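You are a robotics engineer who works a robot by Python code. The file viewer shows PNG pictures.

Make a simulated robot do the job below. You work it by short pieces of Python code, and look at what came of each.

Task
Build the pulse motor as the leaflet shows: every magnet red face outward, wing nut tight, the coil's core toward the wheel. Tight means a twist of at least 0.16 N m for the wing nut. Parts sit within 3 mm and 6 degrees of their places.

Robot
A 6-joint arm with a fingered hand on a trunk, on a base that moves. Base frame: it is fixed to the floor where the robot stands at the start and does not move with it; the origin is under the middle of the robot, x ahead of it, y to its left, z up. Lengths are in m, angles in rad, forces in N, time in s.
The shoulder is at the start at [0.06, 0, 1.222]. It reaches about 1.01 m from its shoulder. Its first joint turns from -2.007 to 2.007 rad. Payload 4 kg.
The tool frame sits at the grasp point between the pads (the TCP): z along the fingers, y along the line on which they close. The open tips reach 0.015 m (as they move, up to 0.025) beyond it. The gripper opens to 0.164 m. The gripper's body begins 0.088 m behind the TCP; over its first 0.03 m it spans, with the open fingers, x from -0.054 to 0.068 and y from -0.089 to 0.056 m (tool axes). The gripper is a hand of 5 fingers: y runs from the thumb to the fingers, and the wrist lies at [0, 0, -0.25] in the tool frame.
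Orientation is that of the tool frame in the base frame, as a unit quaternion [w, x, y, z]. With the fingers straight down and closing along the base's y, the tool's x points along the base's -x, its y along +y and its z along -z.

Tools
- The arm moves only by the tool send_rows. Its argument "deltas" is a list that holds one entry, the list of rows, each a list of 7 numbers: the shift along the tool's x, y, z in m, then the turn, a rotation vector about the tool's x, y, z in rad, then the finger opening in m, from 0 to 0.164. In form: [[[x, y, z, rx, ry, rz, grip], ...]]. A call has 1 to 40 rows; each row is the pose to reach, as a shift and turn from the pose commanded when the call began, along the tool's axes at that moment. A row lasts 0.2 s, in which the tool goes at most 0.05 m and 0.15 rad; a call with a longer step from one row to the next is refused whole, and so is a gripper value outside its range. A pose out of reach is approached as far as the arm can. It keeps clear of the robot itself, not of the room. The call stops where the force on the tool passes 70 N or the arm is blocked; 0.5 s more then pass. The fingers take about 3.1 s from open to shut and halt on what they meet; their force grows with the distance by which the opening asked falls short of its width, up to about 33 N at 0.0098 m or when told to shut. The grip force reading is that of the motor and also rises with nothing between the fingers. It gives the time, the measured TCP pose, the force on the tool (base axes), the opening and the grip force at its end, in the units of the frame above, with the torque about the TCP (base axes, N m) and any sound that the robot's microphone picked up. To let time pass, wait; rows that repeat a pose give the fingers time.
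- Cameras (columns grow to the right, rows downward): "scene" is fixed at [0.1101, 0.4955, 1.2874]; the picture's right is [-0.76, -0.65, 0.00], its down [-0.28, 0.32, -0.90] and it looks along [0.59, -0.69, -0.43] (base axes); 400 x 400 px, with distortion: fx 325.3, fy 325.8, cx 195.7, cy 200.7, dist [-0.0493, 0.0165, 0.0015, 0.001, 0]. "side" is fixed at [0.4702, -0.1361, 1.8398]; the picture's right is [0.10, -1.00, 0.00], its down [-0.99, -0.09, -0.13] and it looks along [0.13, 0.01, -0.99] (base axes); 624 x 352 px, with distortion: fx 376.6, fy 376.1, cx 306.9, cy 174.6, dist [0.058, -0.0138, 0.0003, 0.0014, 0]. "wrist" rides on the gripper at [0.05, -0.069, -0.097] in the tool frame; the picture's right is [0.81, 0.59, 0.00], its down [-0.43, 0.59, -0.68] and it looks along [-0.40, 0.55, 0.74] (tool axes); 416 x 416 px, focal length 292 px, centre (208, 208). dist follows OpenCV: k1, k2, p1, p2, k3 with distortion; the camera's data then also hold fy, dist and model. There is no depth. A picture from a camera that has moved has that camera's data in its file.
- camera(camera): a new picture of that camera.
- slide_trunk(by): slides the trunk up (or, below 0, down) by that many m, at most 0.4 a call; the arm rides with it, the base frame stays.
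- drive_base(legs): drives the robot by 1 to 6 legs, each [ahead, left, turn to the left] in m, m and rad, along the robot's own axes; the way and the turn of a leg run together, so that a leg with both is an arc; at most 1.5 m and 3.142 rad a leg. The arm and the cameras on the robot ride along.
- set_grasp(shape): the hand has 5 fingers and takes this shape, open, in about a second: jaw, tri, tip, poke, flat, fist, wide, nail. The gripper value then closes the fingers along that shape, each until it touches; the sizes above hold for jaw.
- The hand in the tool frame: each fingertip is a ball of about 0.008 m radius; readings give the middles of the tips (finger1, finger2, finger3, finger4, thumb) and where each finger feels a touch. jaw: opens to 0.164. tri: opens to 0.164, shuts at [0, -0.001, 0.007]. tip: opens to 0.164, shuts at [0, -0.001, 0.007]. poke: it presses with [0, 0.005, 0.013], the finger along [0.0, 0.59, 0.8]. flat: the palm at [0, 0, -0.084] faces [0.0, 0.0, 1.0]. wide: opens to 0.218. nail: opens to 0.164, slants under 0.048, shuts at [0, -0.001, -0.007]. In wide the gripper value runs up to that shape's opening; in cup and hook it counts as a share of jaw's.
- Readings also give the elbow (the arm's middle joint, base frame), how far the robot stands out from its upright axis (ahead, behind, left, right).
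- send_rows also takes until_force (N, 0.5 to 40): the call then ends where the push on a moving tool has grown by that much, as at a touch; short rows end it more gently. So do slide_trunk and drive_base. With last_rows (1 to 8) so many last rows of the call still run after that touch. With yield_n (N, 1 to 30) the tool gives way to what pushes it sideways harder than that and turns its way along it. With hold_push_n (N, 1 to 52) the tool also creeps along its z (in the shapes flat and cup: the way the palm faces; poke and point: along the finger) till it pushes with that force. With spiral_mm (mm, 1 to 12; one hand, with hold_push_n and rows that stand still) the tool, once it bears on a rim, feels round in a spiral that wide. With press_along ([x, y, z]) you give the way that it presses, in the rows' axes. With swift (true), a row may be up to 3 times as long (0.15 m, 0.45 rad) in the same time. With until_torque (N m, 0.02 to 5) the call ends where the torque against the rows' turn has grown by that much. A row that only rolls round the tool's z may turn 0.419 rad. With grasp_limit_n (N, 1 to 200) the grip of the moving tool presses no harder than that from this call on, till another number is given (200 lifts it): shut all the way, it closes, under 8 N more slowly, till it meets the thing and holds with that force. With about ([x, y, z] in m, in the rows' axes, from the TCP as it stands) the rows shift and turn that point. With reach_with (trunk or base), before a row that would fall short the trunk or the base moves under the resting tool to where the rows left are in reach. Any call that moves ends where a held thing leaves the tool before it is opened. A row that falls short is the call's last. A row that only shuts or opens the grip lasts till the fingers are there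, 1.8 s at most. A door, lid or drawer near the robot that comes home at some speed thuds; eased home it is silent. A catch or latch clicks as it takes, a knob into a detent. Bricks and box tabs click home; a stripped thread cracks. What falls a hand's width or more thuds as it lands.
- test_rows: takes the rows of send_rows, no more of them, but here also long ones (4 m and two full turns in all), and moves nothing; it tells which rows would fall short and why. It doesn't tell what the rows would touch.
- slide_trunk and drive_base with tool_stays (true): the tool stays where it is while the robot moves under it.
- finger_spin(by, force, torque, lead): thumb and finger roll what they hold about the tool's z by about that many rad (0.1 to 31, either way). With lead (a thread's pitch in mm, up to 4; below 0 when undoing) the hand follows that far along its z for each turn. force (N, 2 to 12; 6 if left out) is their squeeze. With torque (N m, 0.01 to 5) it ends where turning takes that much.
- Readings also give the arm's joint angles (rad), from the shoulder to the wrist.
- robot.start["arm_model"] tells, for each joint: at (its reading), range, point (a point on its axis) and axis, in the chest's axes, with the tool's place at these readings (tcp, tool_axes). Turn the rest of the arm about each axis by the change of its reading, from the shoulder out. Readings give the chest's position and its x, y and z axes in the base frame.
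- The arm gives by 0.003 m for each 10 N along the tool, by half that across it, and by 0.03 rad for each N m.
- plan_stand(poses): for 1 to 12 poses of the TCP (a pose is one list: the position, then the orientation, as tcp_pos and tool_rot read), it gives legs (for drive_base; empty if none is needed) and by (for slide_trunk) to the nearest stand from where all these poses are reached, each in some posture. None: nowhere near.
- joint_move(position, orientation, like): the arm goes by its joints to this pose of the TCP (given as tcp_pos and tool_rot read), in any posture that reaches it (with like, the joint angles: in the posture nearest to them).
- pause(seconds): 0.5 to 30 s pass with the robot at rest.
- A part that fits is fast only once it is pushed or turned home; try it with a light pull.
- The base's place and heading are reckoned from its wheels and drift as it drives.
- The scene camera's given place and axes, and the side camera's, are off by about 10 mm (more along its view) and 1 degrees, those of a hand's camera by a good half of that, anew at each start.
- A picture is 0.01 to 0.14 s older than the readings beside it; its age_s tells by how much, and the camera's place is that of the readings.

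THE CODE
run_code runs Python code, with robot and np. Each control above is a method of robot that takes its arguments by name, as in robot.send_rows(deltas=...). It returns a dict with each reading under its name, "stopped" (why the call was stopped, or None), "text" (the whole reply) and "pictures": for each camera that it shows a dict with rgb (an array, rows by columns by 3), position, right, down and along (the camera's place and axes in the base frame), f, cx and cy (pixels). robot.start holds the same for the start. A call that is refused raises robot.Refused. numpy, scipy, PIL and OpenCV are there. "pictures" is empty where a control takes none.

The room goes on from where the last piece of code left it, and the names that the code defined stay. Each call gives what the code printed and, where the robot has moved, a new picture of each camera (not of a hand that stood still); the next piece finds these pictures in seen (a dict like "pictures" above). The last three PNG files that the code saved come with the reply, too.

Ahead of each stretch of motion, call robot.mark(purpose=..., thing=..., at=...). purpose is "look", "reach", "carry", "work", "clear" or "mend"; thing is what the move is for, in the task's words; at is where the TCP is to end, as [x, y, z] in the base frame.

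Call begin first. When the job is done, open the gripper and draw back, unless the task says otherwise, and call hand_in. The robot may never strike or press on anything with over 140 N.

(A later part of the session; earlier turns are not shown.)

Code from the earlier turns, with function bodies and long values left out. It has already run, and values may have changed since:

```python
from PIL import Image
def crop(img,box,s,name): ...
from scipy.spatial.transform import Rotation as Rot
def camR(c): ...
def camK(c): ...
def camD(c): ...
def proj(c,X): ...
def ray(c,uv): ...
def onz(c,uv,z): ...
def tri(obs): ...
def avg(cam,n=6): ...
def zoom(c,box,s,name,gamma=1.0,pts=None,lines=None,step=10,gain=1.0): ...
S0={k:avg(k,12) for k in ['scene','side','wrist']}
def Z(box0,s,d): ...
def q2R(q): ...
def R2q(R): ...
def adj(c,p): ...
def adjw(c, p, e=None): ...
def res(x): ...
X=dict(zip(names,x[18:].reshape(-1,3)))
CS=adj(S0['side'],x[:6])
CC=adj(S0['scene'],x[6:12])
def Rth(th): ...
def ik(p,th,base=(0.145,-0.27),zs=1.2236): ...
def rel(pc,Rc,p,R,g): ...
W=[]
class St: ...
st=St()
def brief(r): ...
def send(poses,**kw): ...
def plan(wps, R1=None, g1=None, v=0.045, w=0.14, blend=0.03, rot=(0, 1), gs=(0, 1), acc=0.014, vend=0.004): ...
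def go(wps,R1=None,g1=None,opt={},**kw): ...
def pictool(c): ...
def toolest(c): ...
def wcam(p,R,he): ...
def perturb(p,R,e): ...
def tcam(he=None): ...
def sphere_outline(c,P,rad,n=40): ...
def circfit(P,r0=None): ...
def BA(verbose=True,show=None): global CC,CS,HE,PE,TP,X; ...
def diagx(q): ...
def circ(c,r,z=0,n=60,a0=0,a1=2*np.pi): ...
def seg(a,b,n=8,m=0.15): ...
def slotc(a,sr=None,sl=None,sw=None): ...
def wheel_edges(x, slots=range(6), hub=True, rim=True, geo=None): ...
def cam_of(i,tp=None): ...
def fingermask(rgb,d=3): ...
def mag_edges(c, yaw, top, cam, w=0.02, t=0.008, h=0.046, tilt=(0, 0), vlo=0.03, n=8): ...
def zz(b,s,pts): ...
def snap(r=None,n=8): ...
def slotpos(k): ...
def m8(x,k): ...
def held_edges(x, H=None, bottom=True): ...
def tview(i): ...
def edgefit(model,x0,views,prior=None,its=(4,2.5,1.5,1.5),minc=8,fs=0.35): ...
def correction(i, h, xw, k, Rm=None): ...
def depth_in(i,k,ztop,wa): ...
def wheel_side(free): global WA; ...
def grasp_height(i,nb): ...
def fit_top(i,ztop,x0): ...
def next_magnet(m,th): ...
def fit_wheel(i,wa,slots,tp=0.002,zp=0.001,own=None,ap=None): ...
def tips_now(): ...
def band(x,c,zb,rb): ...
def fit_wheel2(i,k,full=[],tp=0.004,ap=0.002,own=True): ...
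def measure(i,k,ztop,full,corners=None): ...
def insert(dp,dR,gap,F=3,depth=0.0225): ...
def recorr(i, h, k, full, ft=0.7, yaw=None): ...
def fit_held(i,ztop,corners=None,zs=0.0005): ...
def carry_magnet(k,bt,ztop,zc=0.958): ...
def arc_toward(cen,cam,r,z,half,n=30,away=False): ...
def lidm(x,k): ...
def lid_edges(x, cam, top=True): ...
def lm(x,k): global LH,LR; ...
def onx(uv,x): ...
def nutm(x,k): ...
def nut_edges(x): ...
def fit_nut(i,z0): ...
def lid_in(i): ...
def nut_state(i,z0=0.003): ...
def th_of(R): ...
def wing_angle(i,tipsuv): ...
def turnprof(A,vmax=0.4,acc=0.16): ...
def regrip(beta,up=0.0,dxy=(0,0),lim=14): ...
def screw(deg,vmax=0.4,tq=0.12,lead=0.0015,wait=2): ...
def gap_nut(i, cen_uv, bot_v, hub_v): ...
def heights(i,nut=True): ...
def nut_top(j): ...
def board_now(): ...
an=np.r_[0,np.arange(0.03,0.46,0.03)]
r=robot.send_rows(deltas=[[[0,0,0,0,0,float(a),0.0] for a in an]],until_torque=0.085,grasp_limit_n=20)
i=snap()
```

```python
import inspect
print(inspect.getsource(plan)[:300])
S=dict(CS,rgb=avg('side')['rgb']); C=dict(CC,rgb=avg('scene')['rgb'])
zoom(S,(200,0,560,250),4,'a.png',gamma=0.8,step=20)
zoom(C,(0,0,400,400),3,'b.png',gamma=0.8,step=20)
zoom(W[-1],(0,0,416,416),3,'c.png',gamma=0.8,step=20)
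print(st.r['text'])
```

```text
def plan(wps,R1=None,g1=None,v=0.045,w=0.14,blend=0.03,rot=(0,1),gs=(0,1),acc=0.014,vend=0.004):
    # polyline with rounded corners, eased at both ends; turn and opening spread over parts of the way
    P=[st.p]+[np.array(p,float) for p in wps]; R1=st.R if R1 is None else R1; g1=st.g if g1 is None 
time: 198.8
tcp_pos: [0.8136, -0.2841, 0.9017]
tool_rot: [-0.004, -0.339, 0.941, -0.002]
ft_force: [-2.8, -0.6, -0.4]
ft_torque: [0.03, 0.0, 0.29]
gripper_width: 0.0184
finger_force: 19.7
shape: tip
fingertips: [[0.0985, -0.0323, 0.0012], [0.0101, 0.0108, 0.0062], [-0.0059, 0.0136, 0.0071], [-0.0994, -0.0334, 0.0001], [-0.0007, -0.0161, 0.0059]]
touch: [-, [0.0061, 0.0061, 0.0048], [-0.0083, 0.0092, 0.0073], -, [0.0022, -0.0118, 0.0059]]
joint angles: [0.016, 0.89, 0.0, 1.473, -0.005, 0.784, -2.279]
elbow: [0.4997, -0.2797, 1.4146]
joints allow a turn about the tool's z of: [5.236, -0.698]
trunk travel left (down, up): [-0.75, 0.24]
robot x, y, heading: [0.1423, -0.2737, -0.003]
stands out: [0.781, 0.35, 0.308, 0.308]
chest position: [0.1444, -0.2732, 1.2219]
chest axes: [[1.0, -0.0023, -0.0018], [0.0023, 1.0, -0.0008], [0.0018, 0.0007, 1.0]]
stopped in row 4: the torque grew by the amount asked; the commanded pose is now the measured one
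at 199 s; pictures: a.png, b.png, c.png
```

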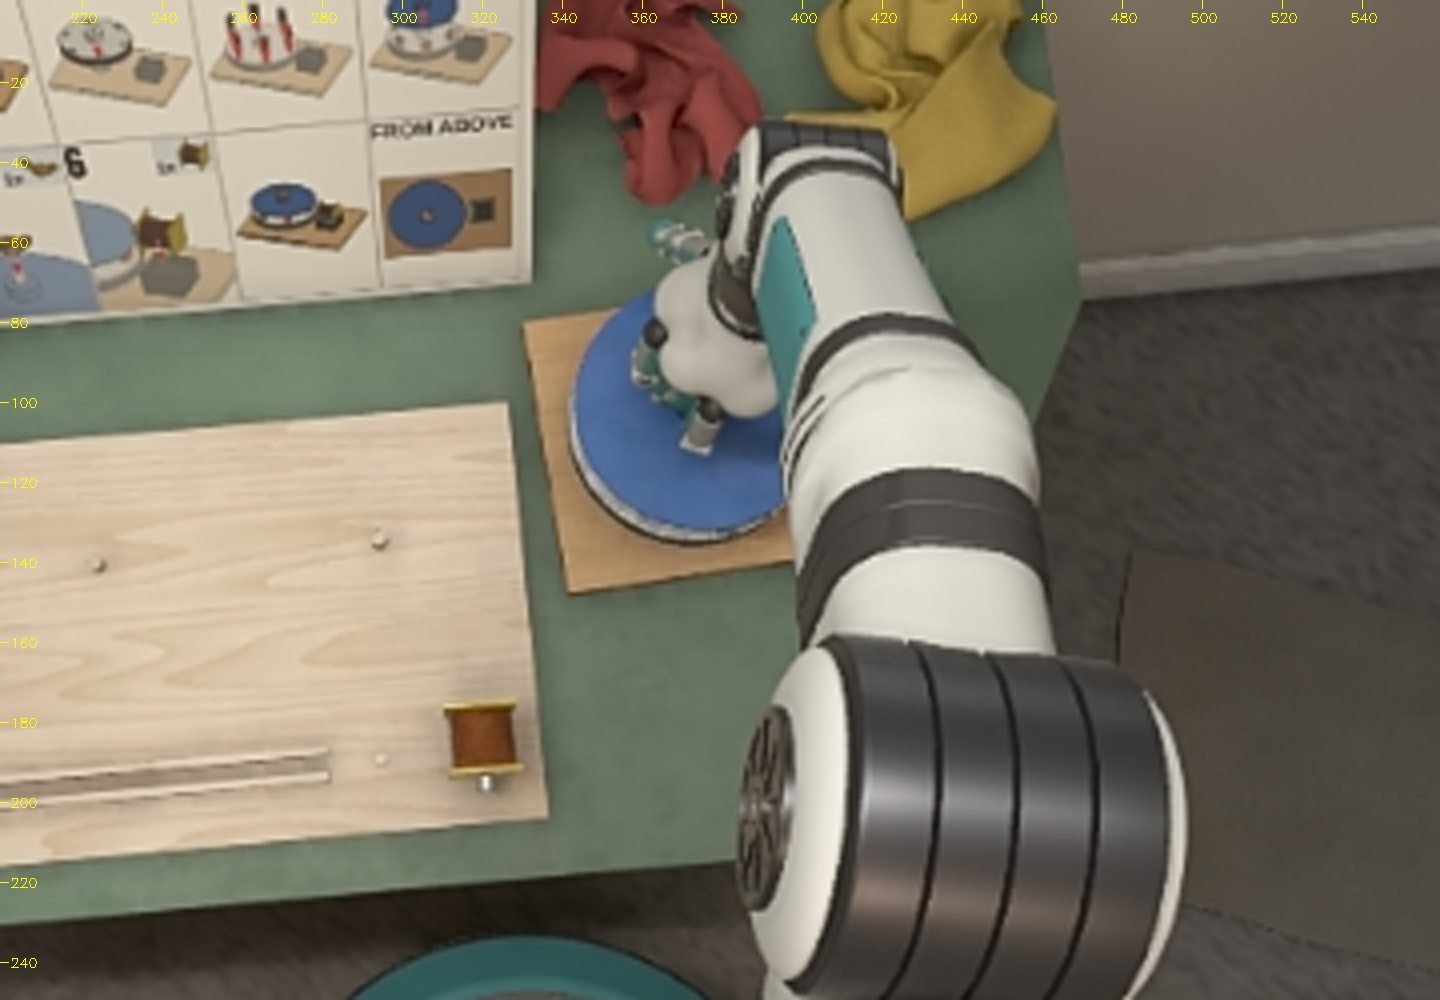

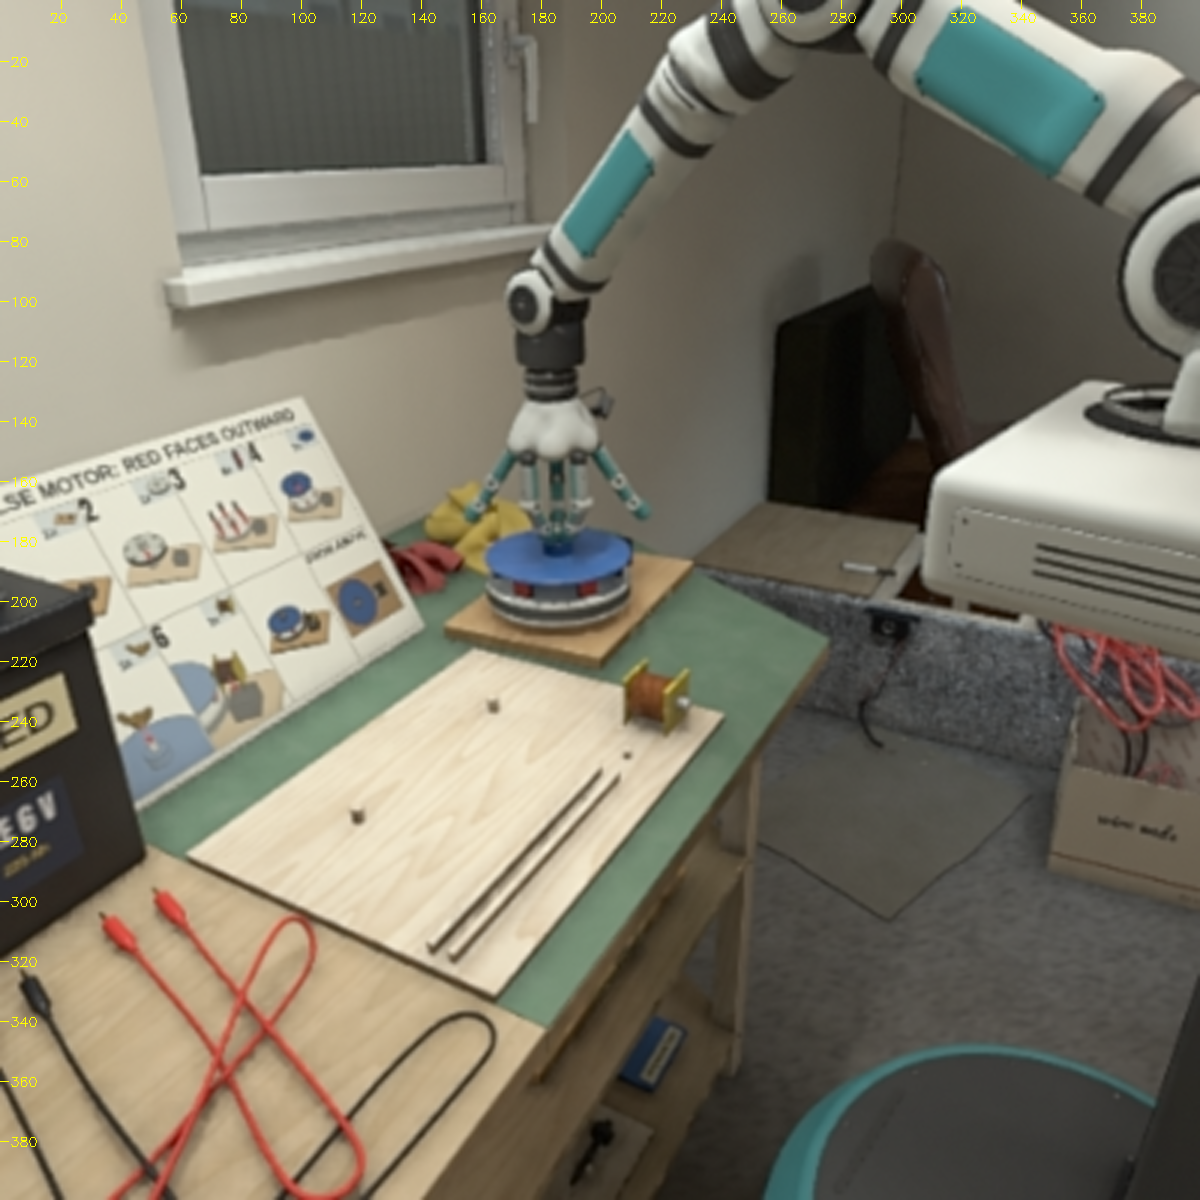

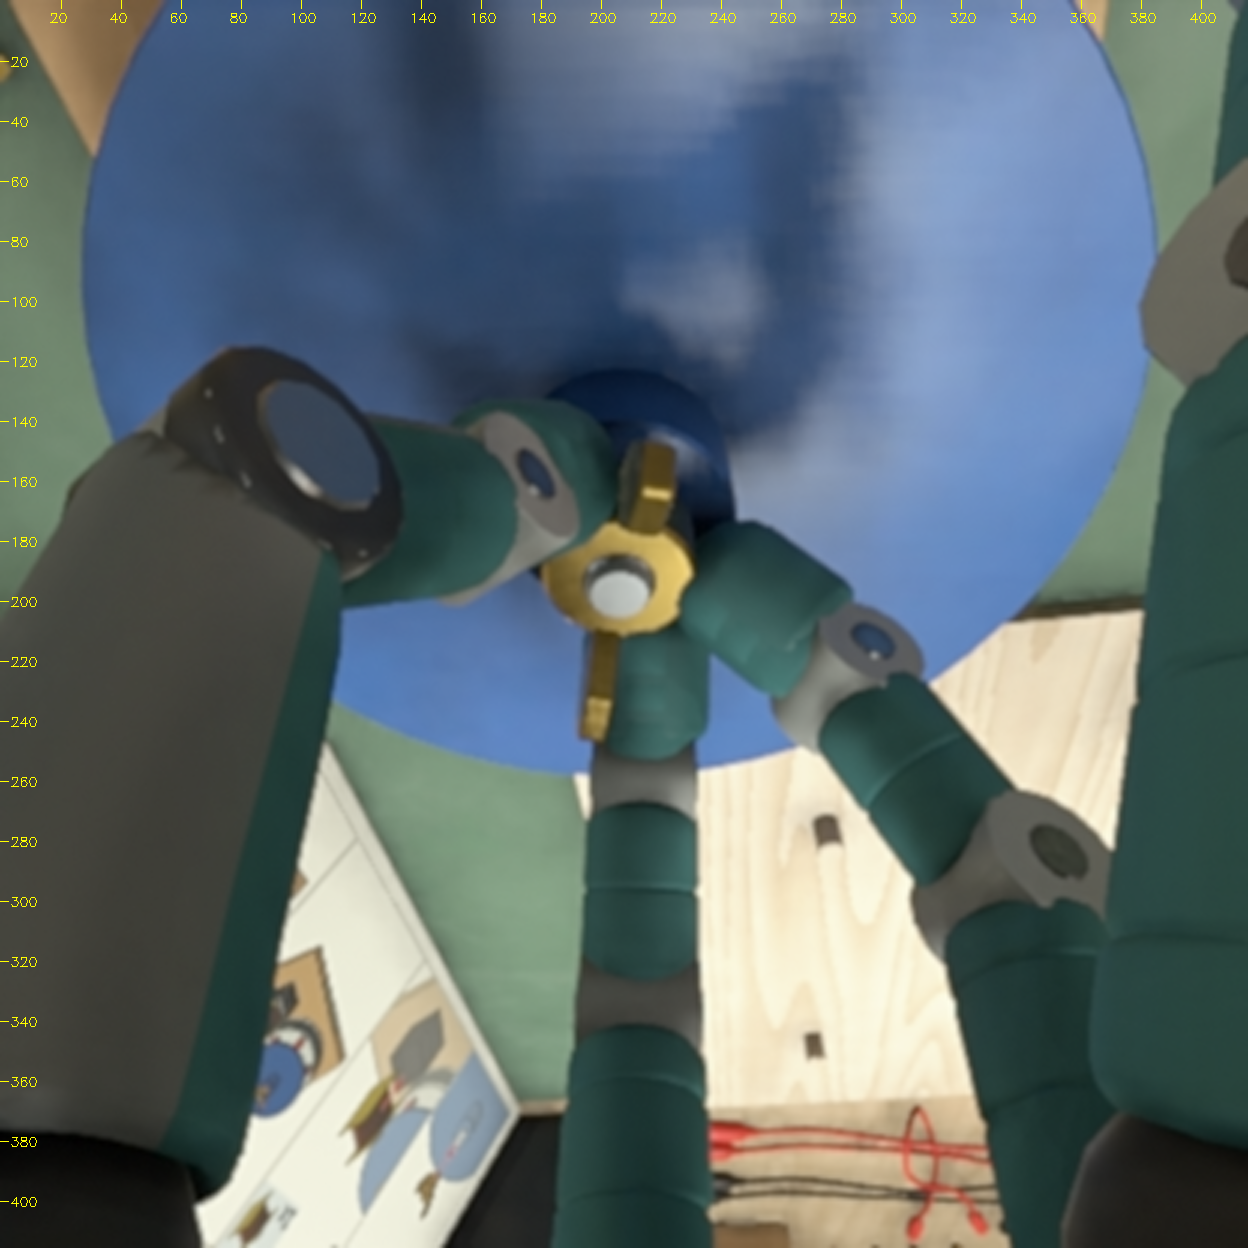

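```python
hc=np.array([0.846,-0.4058,0.835]); cc=np.array([0.584,-0.162,0.82])
for i in range(len(W)):
    c=cam_of(i); 
    o=[]
    for P in (hc,cc):
        d=(P-c['position'])@camR(c).T
        uv=proj(c,P)[0] if d[2]>0 else np.array([np.nan]*2)
        o.append((uv.round(0),round(float(np.linalg.norm(d)),3)) if (-40<uv[0]<456 and -40<uv[1]<456) else None)
    print(i,W[i]['tcp'],round(th_of(W[i]['R']),1),o)
```

```text
0 [ 0.4955 -0.6545  1.1128] 89.9 [(array([142., 262.]), 0.628), (array([307., 268.]), 0.692)]
1 [ 0.6593 -0.3503  0.9921] 62.1 [(array([ 94., 205.]), 0.36), (array([435.,  86.]), 0.348)]
2 [ 0.6712 -0.0792  0.9603] 15.0 [(array([ 35., 293.]), 0.486), (array([44., -1.]), 0.26)]
3 [0.6805 0.1163 0.8843] 15.0 [None, None]
4 [0.6839 0.1177 0.835 ] 15.0 [None, None]
5 [ 0.8144 -0.2876  0.9596] 0.2 [(array([128., 190.]), 0.291), None]
6 [ 0.8154 -0.2873  0.8604] 0.0 [(array([ 96., 280.]), 0.224), None]
7 [ 0.76  -0.25   0.945] 0.1 [(array([138., 246.]), 0.324), None]
8 [ 0.5567 -0.0453  0.8686] 10.3 [(array([ 72., 399.]), 0.55), (array([ 78., 233.]), 0.23)]
9 [ 0.5575 -0.0408  0.8321] 10.7 [(array([ 58., 430.]), 0.545), (array([ 52., 276.]), 0.212)]
10 [ 0.7535 -0.2583  0.8889] -21.3 [(array([207., 299.]), 0.294), None]
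11 [ 0.7526 -0.2601  0.8584] -20.0 [(array([203., 333.]), 0.278), None]
12 [0.5439 0.0388 0.8308] 10.5 [(array([ 25., 439.]), 0.614), (array([-15., 315.]), 0.281)]
13 [ 0.8717 -0.2429  0.8869] -141.8 [None, (array([135., 338.]), 0.409)]
14 [ 0.8722 -0.2403  0.8792] -139.7 [None, (array([128., 340.]), 0.406)]
15 [ 0.8696 -0.2422  0.8574] -140.7 [None, (array([128., 355.]), 0.397)]
16 [0.5262 0.122  0.8301] 10.7 [(array([ -5., 447.]), 0.689), None]
17 [ 0.8064 -0.216   0.8862] -82.5 [(array([349., 287.]), 0.298), None]
18 [ 0.806  -0.2174  0.8593] -81.7 [(array([361., 323.]), 0.284), None]
19 [0.5182 0.1636 0.8309] 10.4 [(array([-16., 448.]), 0.729), None]
20 [ 0.759  -0.3301  0.885 ] 37.0 [(array([105., 242.]), 0.232), None]
21 [ 0.7619 -0.3298  0.858 ] 37.3 [(array([ 93., 269.]), 0.215), None]
22 [0.5346 0.08   0.8294] -169.4 [None, None]
23 [ 0.8261 -0.3566  0.8874] 98.0 [(array([124.,  72.]), 0.158), None]
24 [ 0.8223 -0.3546  0.8584] 98.0 [(array([101.,  94.]), 0.135), None]
25 [ 0.5475 -0.0012  0.8315] -169.4 [None, None]
26 [ 0.8813 -0.3129  0.8866] 157.7 [(array([396.,   7.]), 0.169), (array([348., 338.]), 0.435)]
27 [ 0.8803 -0.3118  0.86  ] 159.1 [(array([442.,  22.]), 0.145), (array([352., 368.]), 0.424)]
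28 [ 0.7191 -0.0778  0.8117] 134.9 [None, None]
29 [ 0.8162 -0.2858  0.9311] 134.9 [None, (array([404., 244.]), 0.379)]
30 [ 0.8163 -0.2866  0.8848] 134.9 [None, (array([429., 282.]), 0.356)]
31 [ 0.5649 -0.0935  0.8311] 102.2 [None, (array([73., 42.]), 0.118)]
32 [ 0.5657 -0.0926  0.8056] 102.2 [None, (array([38., 64.]), 0.094)]
33 [ 0.8166 -0.2857  0.9263] 165.0 [None, (array([290., 292.]), 0.394)]
34 [ 0.816  -0.2853  0.9096] 165.0 [None, (array([294., 303.]), 0.384)]
35 [ 0.8155 -0.2863  0.9065] -165.2 [(array([437., -32.]), 0.195), (array([183., 313.]), 0.387)]
36 [ 0.8154 -0.2861  0.9063] 165.8 [None, (array([291., 307.]), 0.384)]
37 [ 0.8146 -0.2861  0.9045] -166.4 [None, (array([187., 315.]), 0.385)]
38 [ 0.8159 -0.2859  0.905 ] -166.2 [(array([438., -37.]), 0.193), (array([187., 315.]), 0.386)]
39 [ 0.8154 -0.2857  0.9025] -166.2 [(array([441., -33.]), 0.192), (array([187., 317.]), 0.386)]
40 [ 0.8153 -0.2852  0.9015] -166.0 [(array([444., -37.]), 0.191), (array([186., 317.]), 0.384)]
41 [ 0.8141 -0.284   0.9021] 132.7 [None, (array([429., 260.]), 0.36)]
42 [ 0.8136 -0.2841  0.9017] 129.6 [None, (array([441., 251.]), 0.357)]
at 199 s; pictures: none, as the robot has not moved
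```

```python
def holder_pts(x):
    cx,cy,a,Lr,Lt,wl,zt,zf=x
    u=np.array([np.cos(a),np.sin(a),0]); v=np.array([-np.sin(a),np.cos(a),0]); c=np.array([cx,cy,0.])
    q=lambda r,t,z:[c+sr*r/2*u+s*t/2*v+[0,0,z] for sr,s in ((1,1),(1,-1),(-1,-1),(-1,1))]
    return np.array(q(Lr,Lt,zt)),np.array(q(Lr+2*wl,Lt+2*wl,zt)),np.array(q(Lr,Lt,zf)),np.array(q(Lr+2*wl,Lt+2*wl,0.80))
def holder_lines(c,x):
    I,O,F,B=holder_pts(x); cl=lambda A:proj(c,np.r_[A,A[:1]])
    return [cl(I),cl(O)]
xh=np.array([0.846,-0.4058,np.radians(103.9),0.048,0.052,0.003,0.835,0.8225])
def panel(idx,x,half=60,s=6,lines=True,gamma=0.55,name='a.png',gain=1.0):
    out=[]
    for i in idx:
        c=cam_of(i); uv=proj(c,[x[0],x[1],0.828])[0].round().astype(int)
        x0=int(np.clip(uv[0]-half,0,416-2*half)); y0=int(np.clip(uv[1]-half,0,416-2*half))
        out.append(zoom(c,(x0,y0,x0+2*half,y0+2*half),s,'t.png',gamma=gamma,gain=gain,lines=holder_lines(c,x) if lines else None))
    rows=[np.hstack(out[k:k+2]) for k in range(0,len(out),2)]
    Image.fromarray(np.vstack(rows)).save(name)
panel([5,6,20,21],xh,lines=False,name='a.png')
panel([23,24],xh,half=105,s=4,lines=False,name='b.png')
panel([23,24],xh,half=105,s=4,lines=True,name='c.png')
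```

```text
at 199 s; pictures: b.png, t.png, c.png
```

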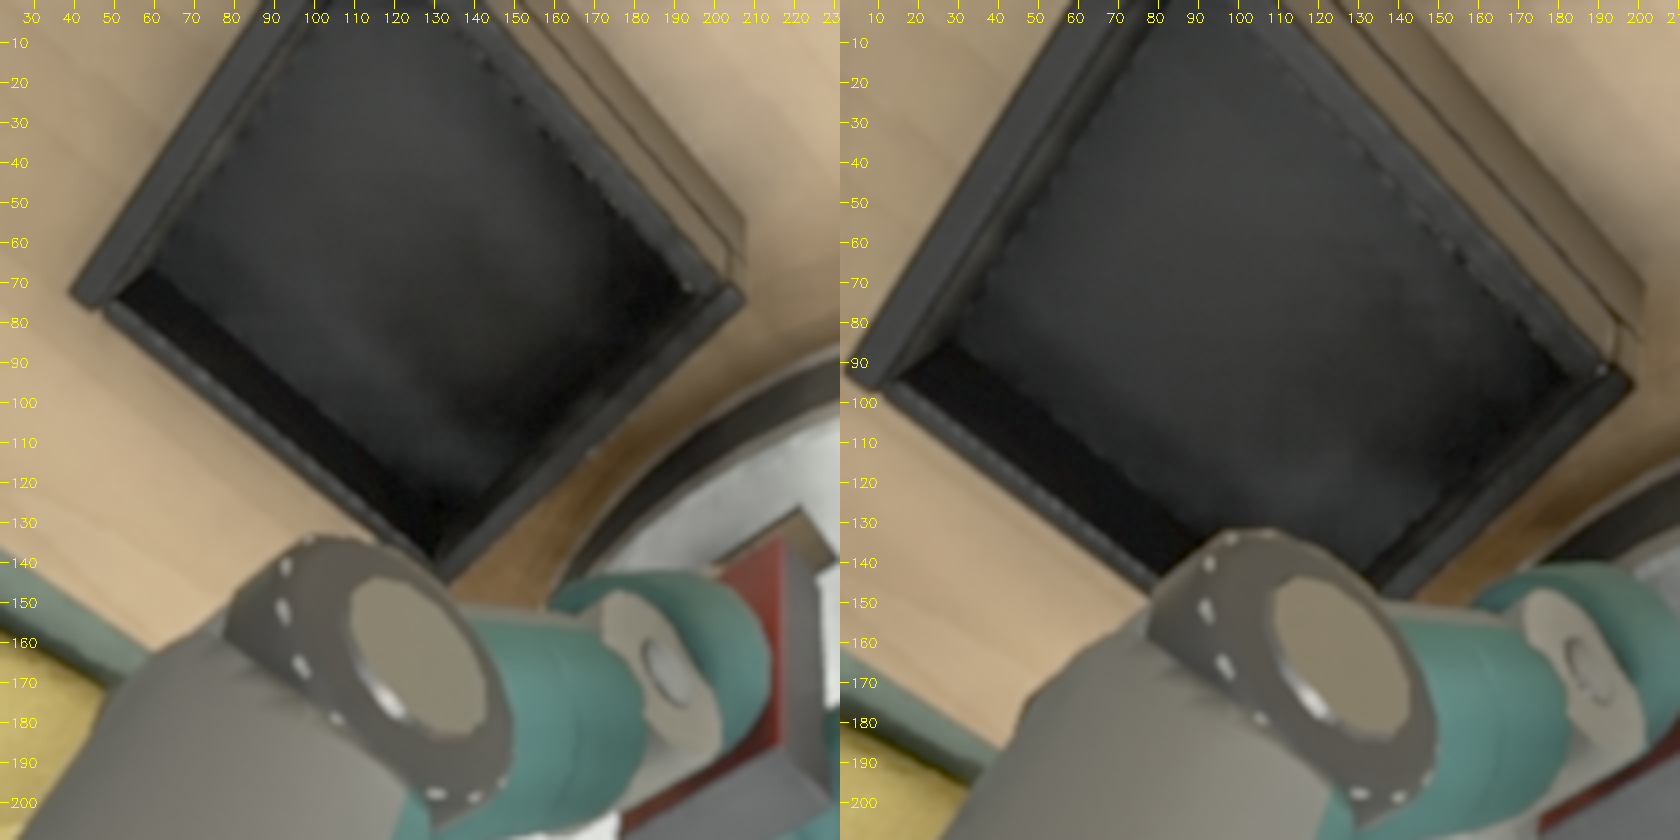

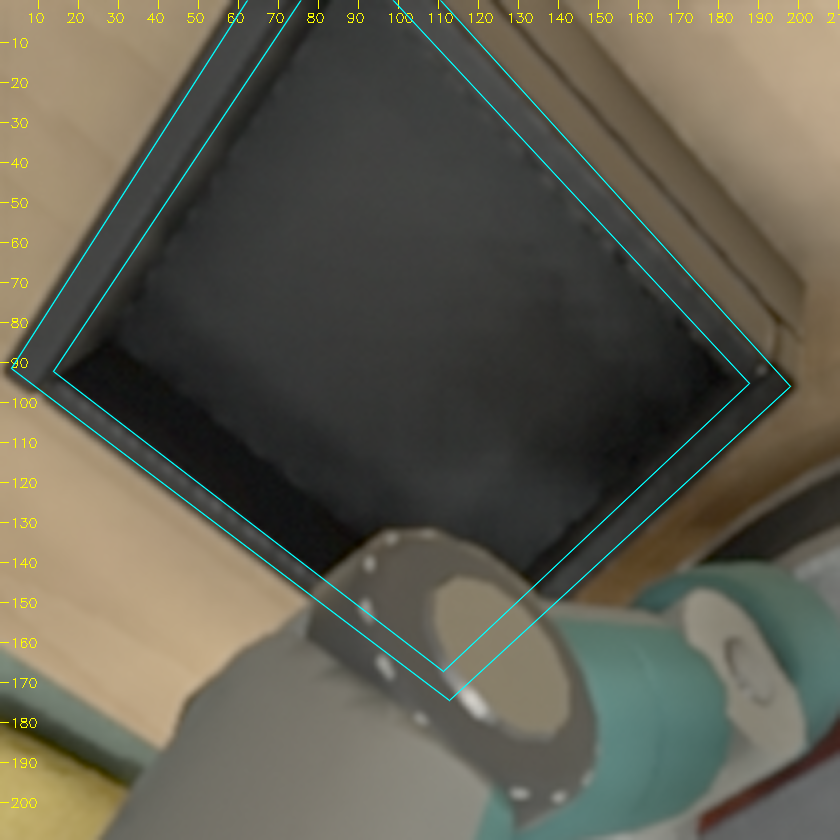

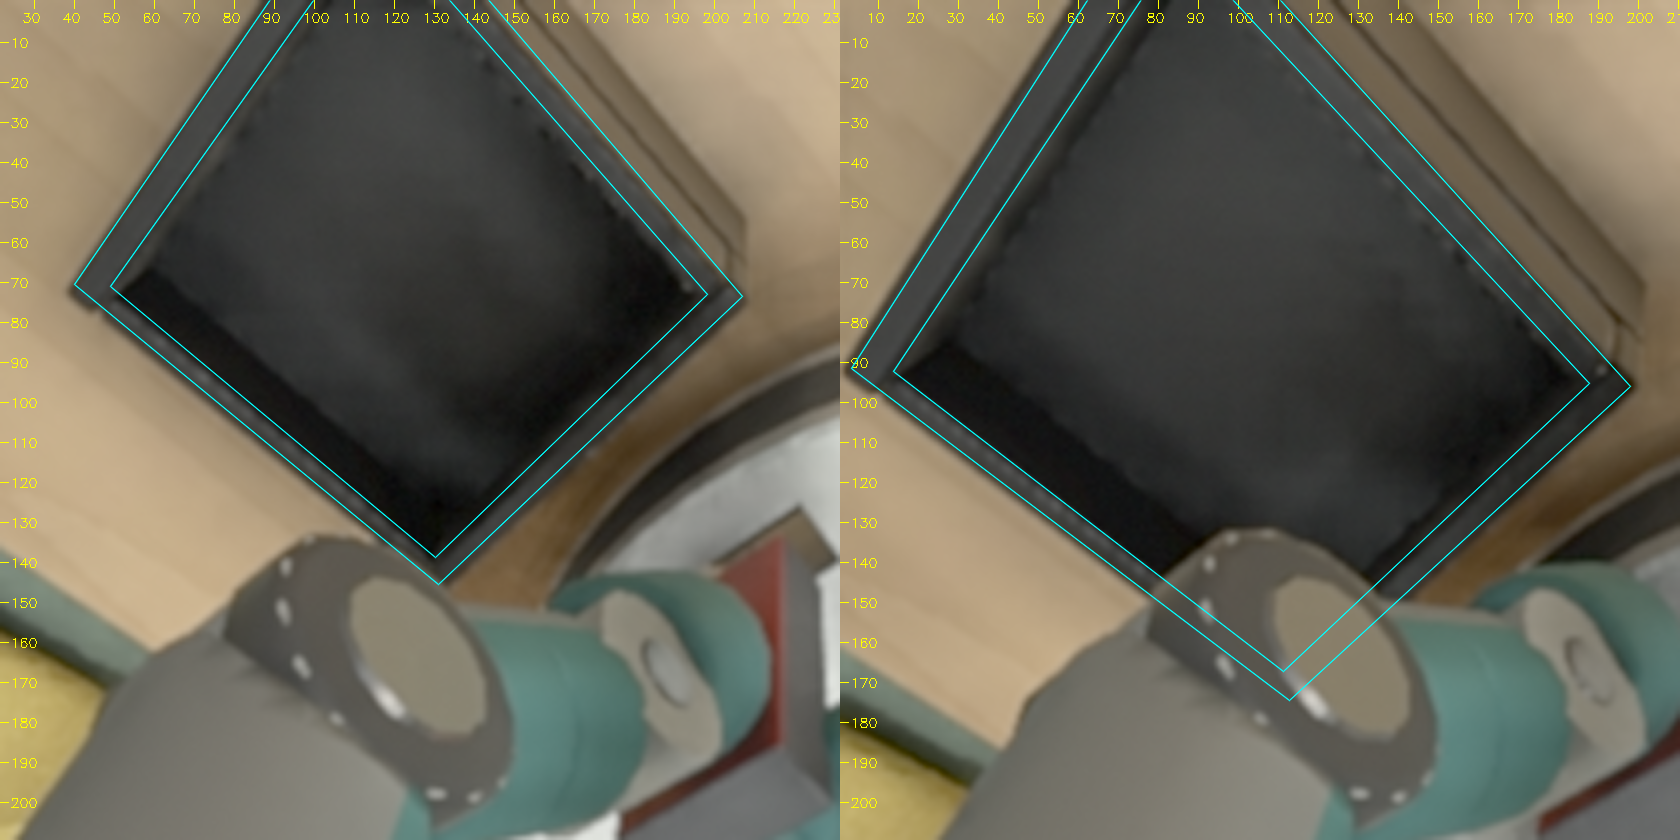

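```python
panel([6,20,21,11],xh,half=55,s=7,lines=False,name='a.png',gamma=0.5,gain=1.15)
zoom(W[24],(0,50,70,120),14,'b.png',gamma=0.5,gain=1.4)
zoom(W[24],(145,50,215,120),14,'c.png',gamma=0.5,gain=1.4)
```

```text
at 199 s; pictures: a.png, b.png, c.png
```

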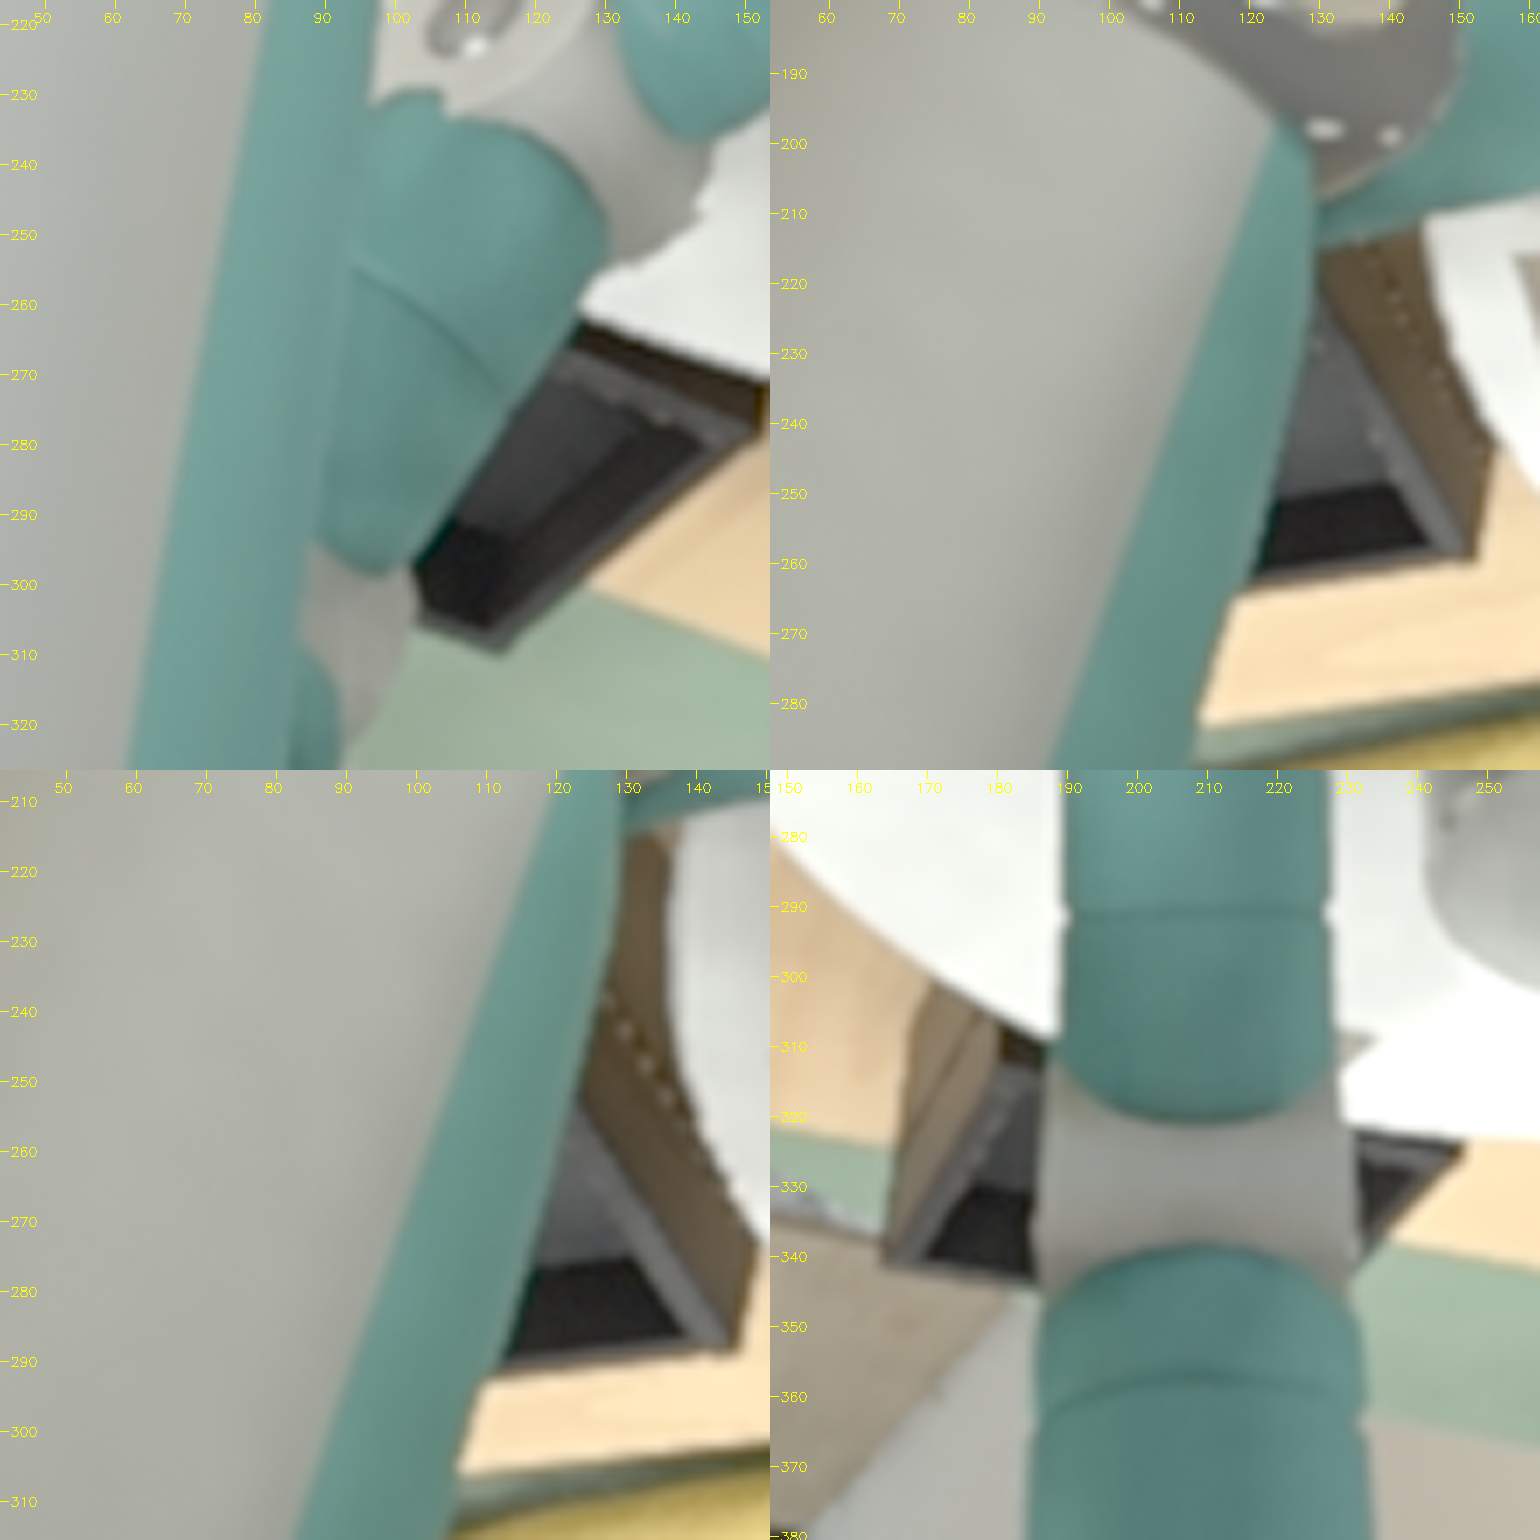

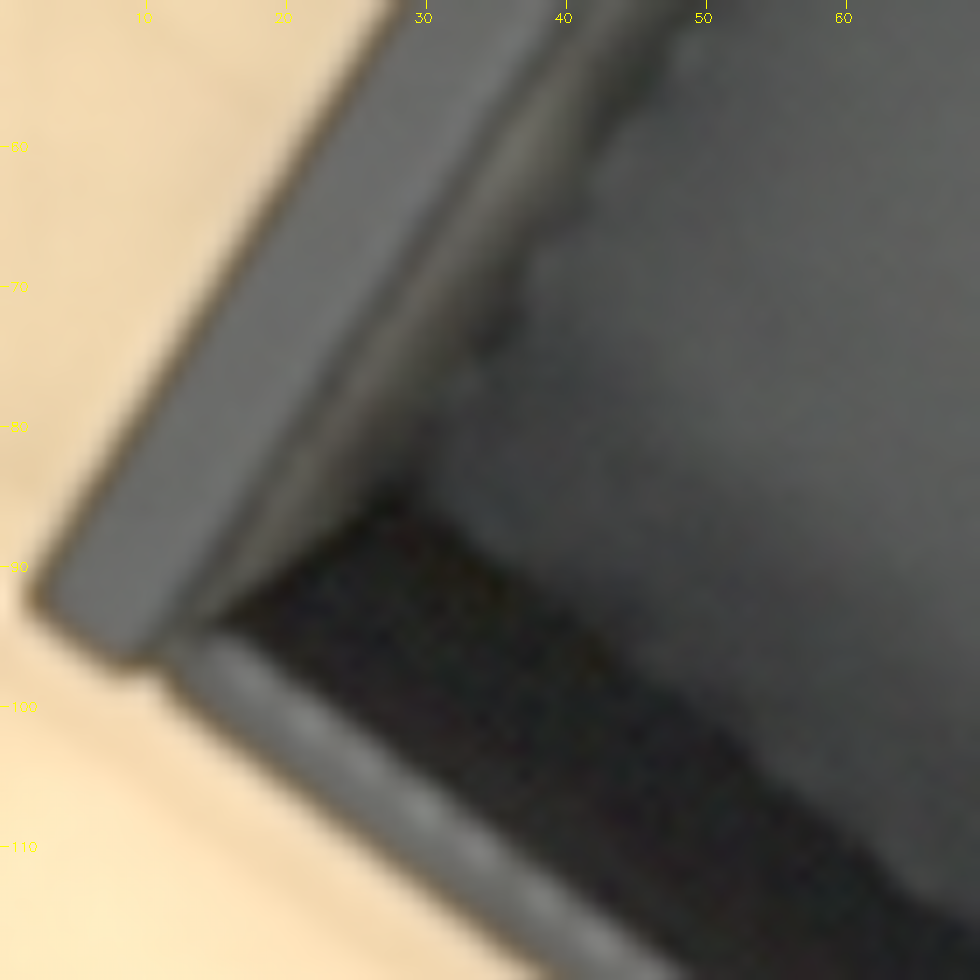

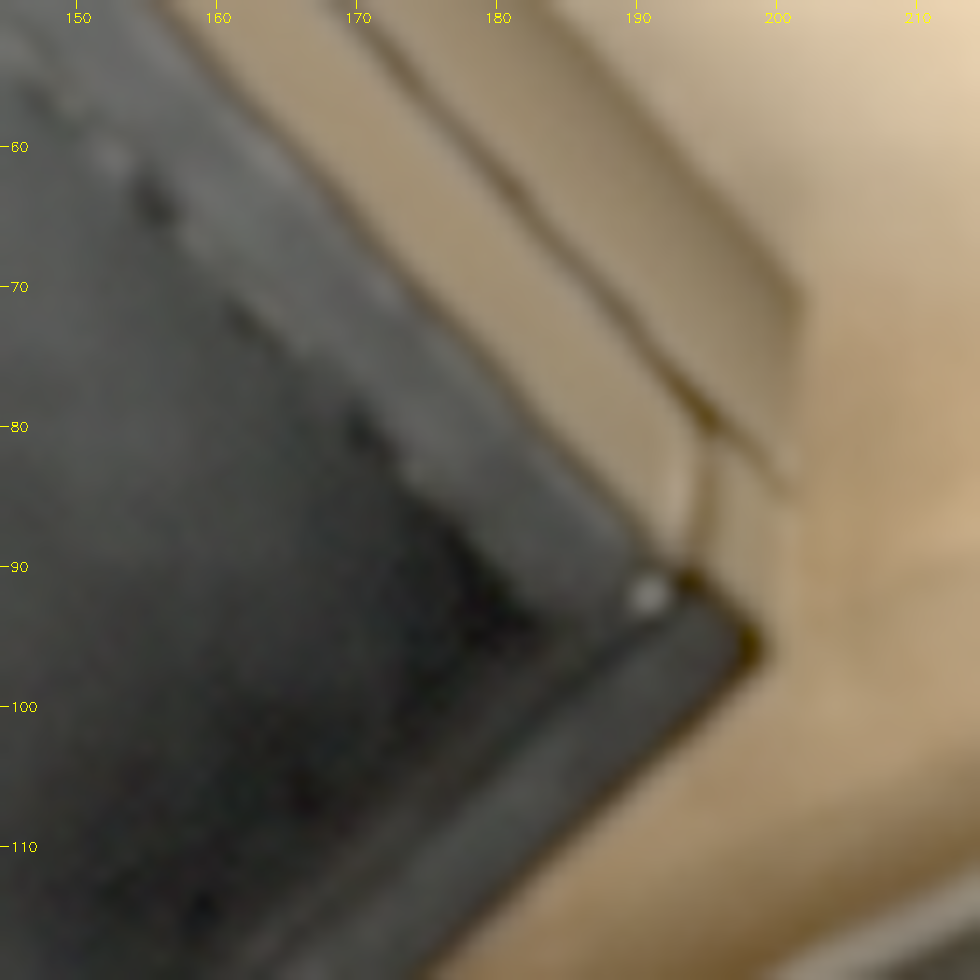

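```python
c23,c24=cam_of(23),cam_of(24)
def zline(c,uv,xy):
    zs=np.linspace(0.78,0.85,701); P=np.c_[np.tile(xy,(701,1)),zs]; d=np.linalg.norm(proj(c,P)-uv,axis=1); return zs[d.argmin()].round(4),d.min().round(1)
for zt in (0.833,0.834,0.835,0.836,0.837):
    a=onz(c24,[(199.3,96)],zt)[0]; b=onz(c24,[(15,94.5)],zt-0.0005)[0]; o=onz(c24,[(1.2,92.5)],zt)[0]
    print(zt,a,o,'diag',np.linalg.norm(a-o),'wallbot',zline(c24,(201,85),a[:2]),'base',zline(c24,(202,70.5),a[:2]),'floor',zline(c24,(28.5,84.5),b[:2]))
def hmodel(x,k):
    I,O,F,B=holder_pts(x)
    out=[(seg(O[i],O[(i+1)%4],24,0.08),0) for i in range(4)]
    return out
views=[]
for i in (23,24,26,27,20,21,6,11):
    c=cam_of(i); views.append(c)
I,O,F,B=holder_pts(xh)
print(O)
panel([26,27],xh,half=60,s=7,lines=True,name='a.png',gamma=0.5,gain=1.15)
panel([1,5,7,10,17,18],xh,half=50,s=6,lines=True,name='b.png',gamma=0.5,gain=1.15)
```

```text
0.833 [ 0.8114 -0.3858  0.833 ] [ 0.8833 -0.4253  0.833 ] diag 0.08205855535332748 wallbot (np.float64(0.8191), np.float64(0.6)) base (np.float64(0.7967), np.float64(0.3)) floor (np.float64(0.8204), np.float64(0.6))
0.834 [ 0.8112 -0.3861  0.834 ] [ 0.8825 -0.4253  0.834 ] diag 0.08138507990471647 wallbot (np.float64(0.8202), np.float64(0.6)) base (np.float64(0.798), np.float64(0.3)) floor (np.float64(0.8215), np.float64(0.6))
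0.835 [ 0.811  -0.3864  0.835 ] [ 0.8817 -0.4253  0.835 ] diag 0.08071160445610556 wallbot (np.float64(0.8213), np.float64(0.6)) base (np.float64(0.7993), np.float64(0.3)) floor (np.float64(0.8226), np.float64(0.6))
0.836 [ 0.8108 -0.3867  0.836 ] [ 0.8809 -0.4252  0.836 ] diag 0.08003812900749467 wallbot (np.float64(0.8224), np.float64(0.6)) base (np.float64(0.8006), np.float64(0.3)) floor (np.float64(0.8237), np.float64(0.6))
0.837 [ 0.8106 -0.387   0.837 ] [ 0.8801 -0.4252  0.837 ] diag 0.07936465355888377 wallbot (np.float64(0.8235), np.float64(0.6)) base (np.float64(0.8019), np.float64(0.3)) floor (np.float64(0.8248), np.float64(0.6))
[[ 0.8114 -0.3866  0.835 ]
 [ 0.8677 -0.3726  0.835 ]
 [ 0.8806 -0.425   0.835 ]
 [ 0.8243 -0.439   0.835 ]]
at 199 s; pictures: a.png, t.png, b.png
```

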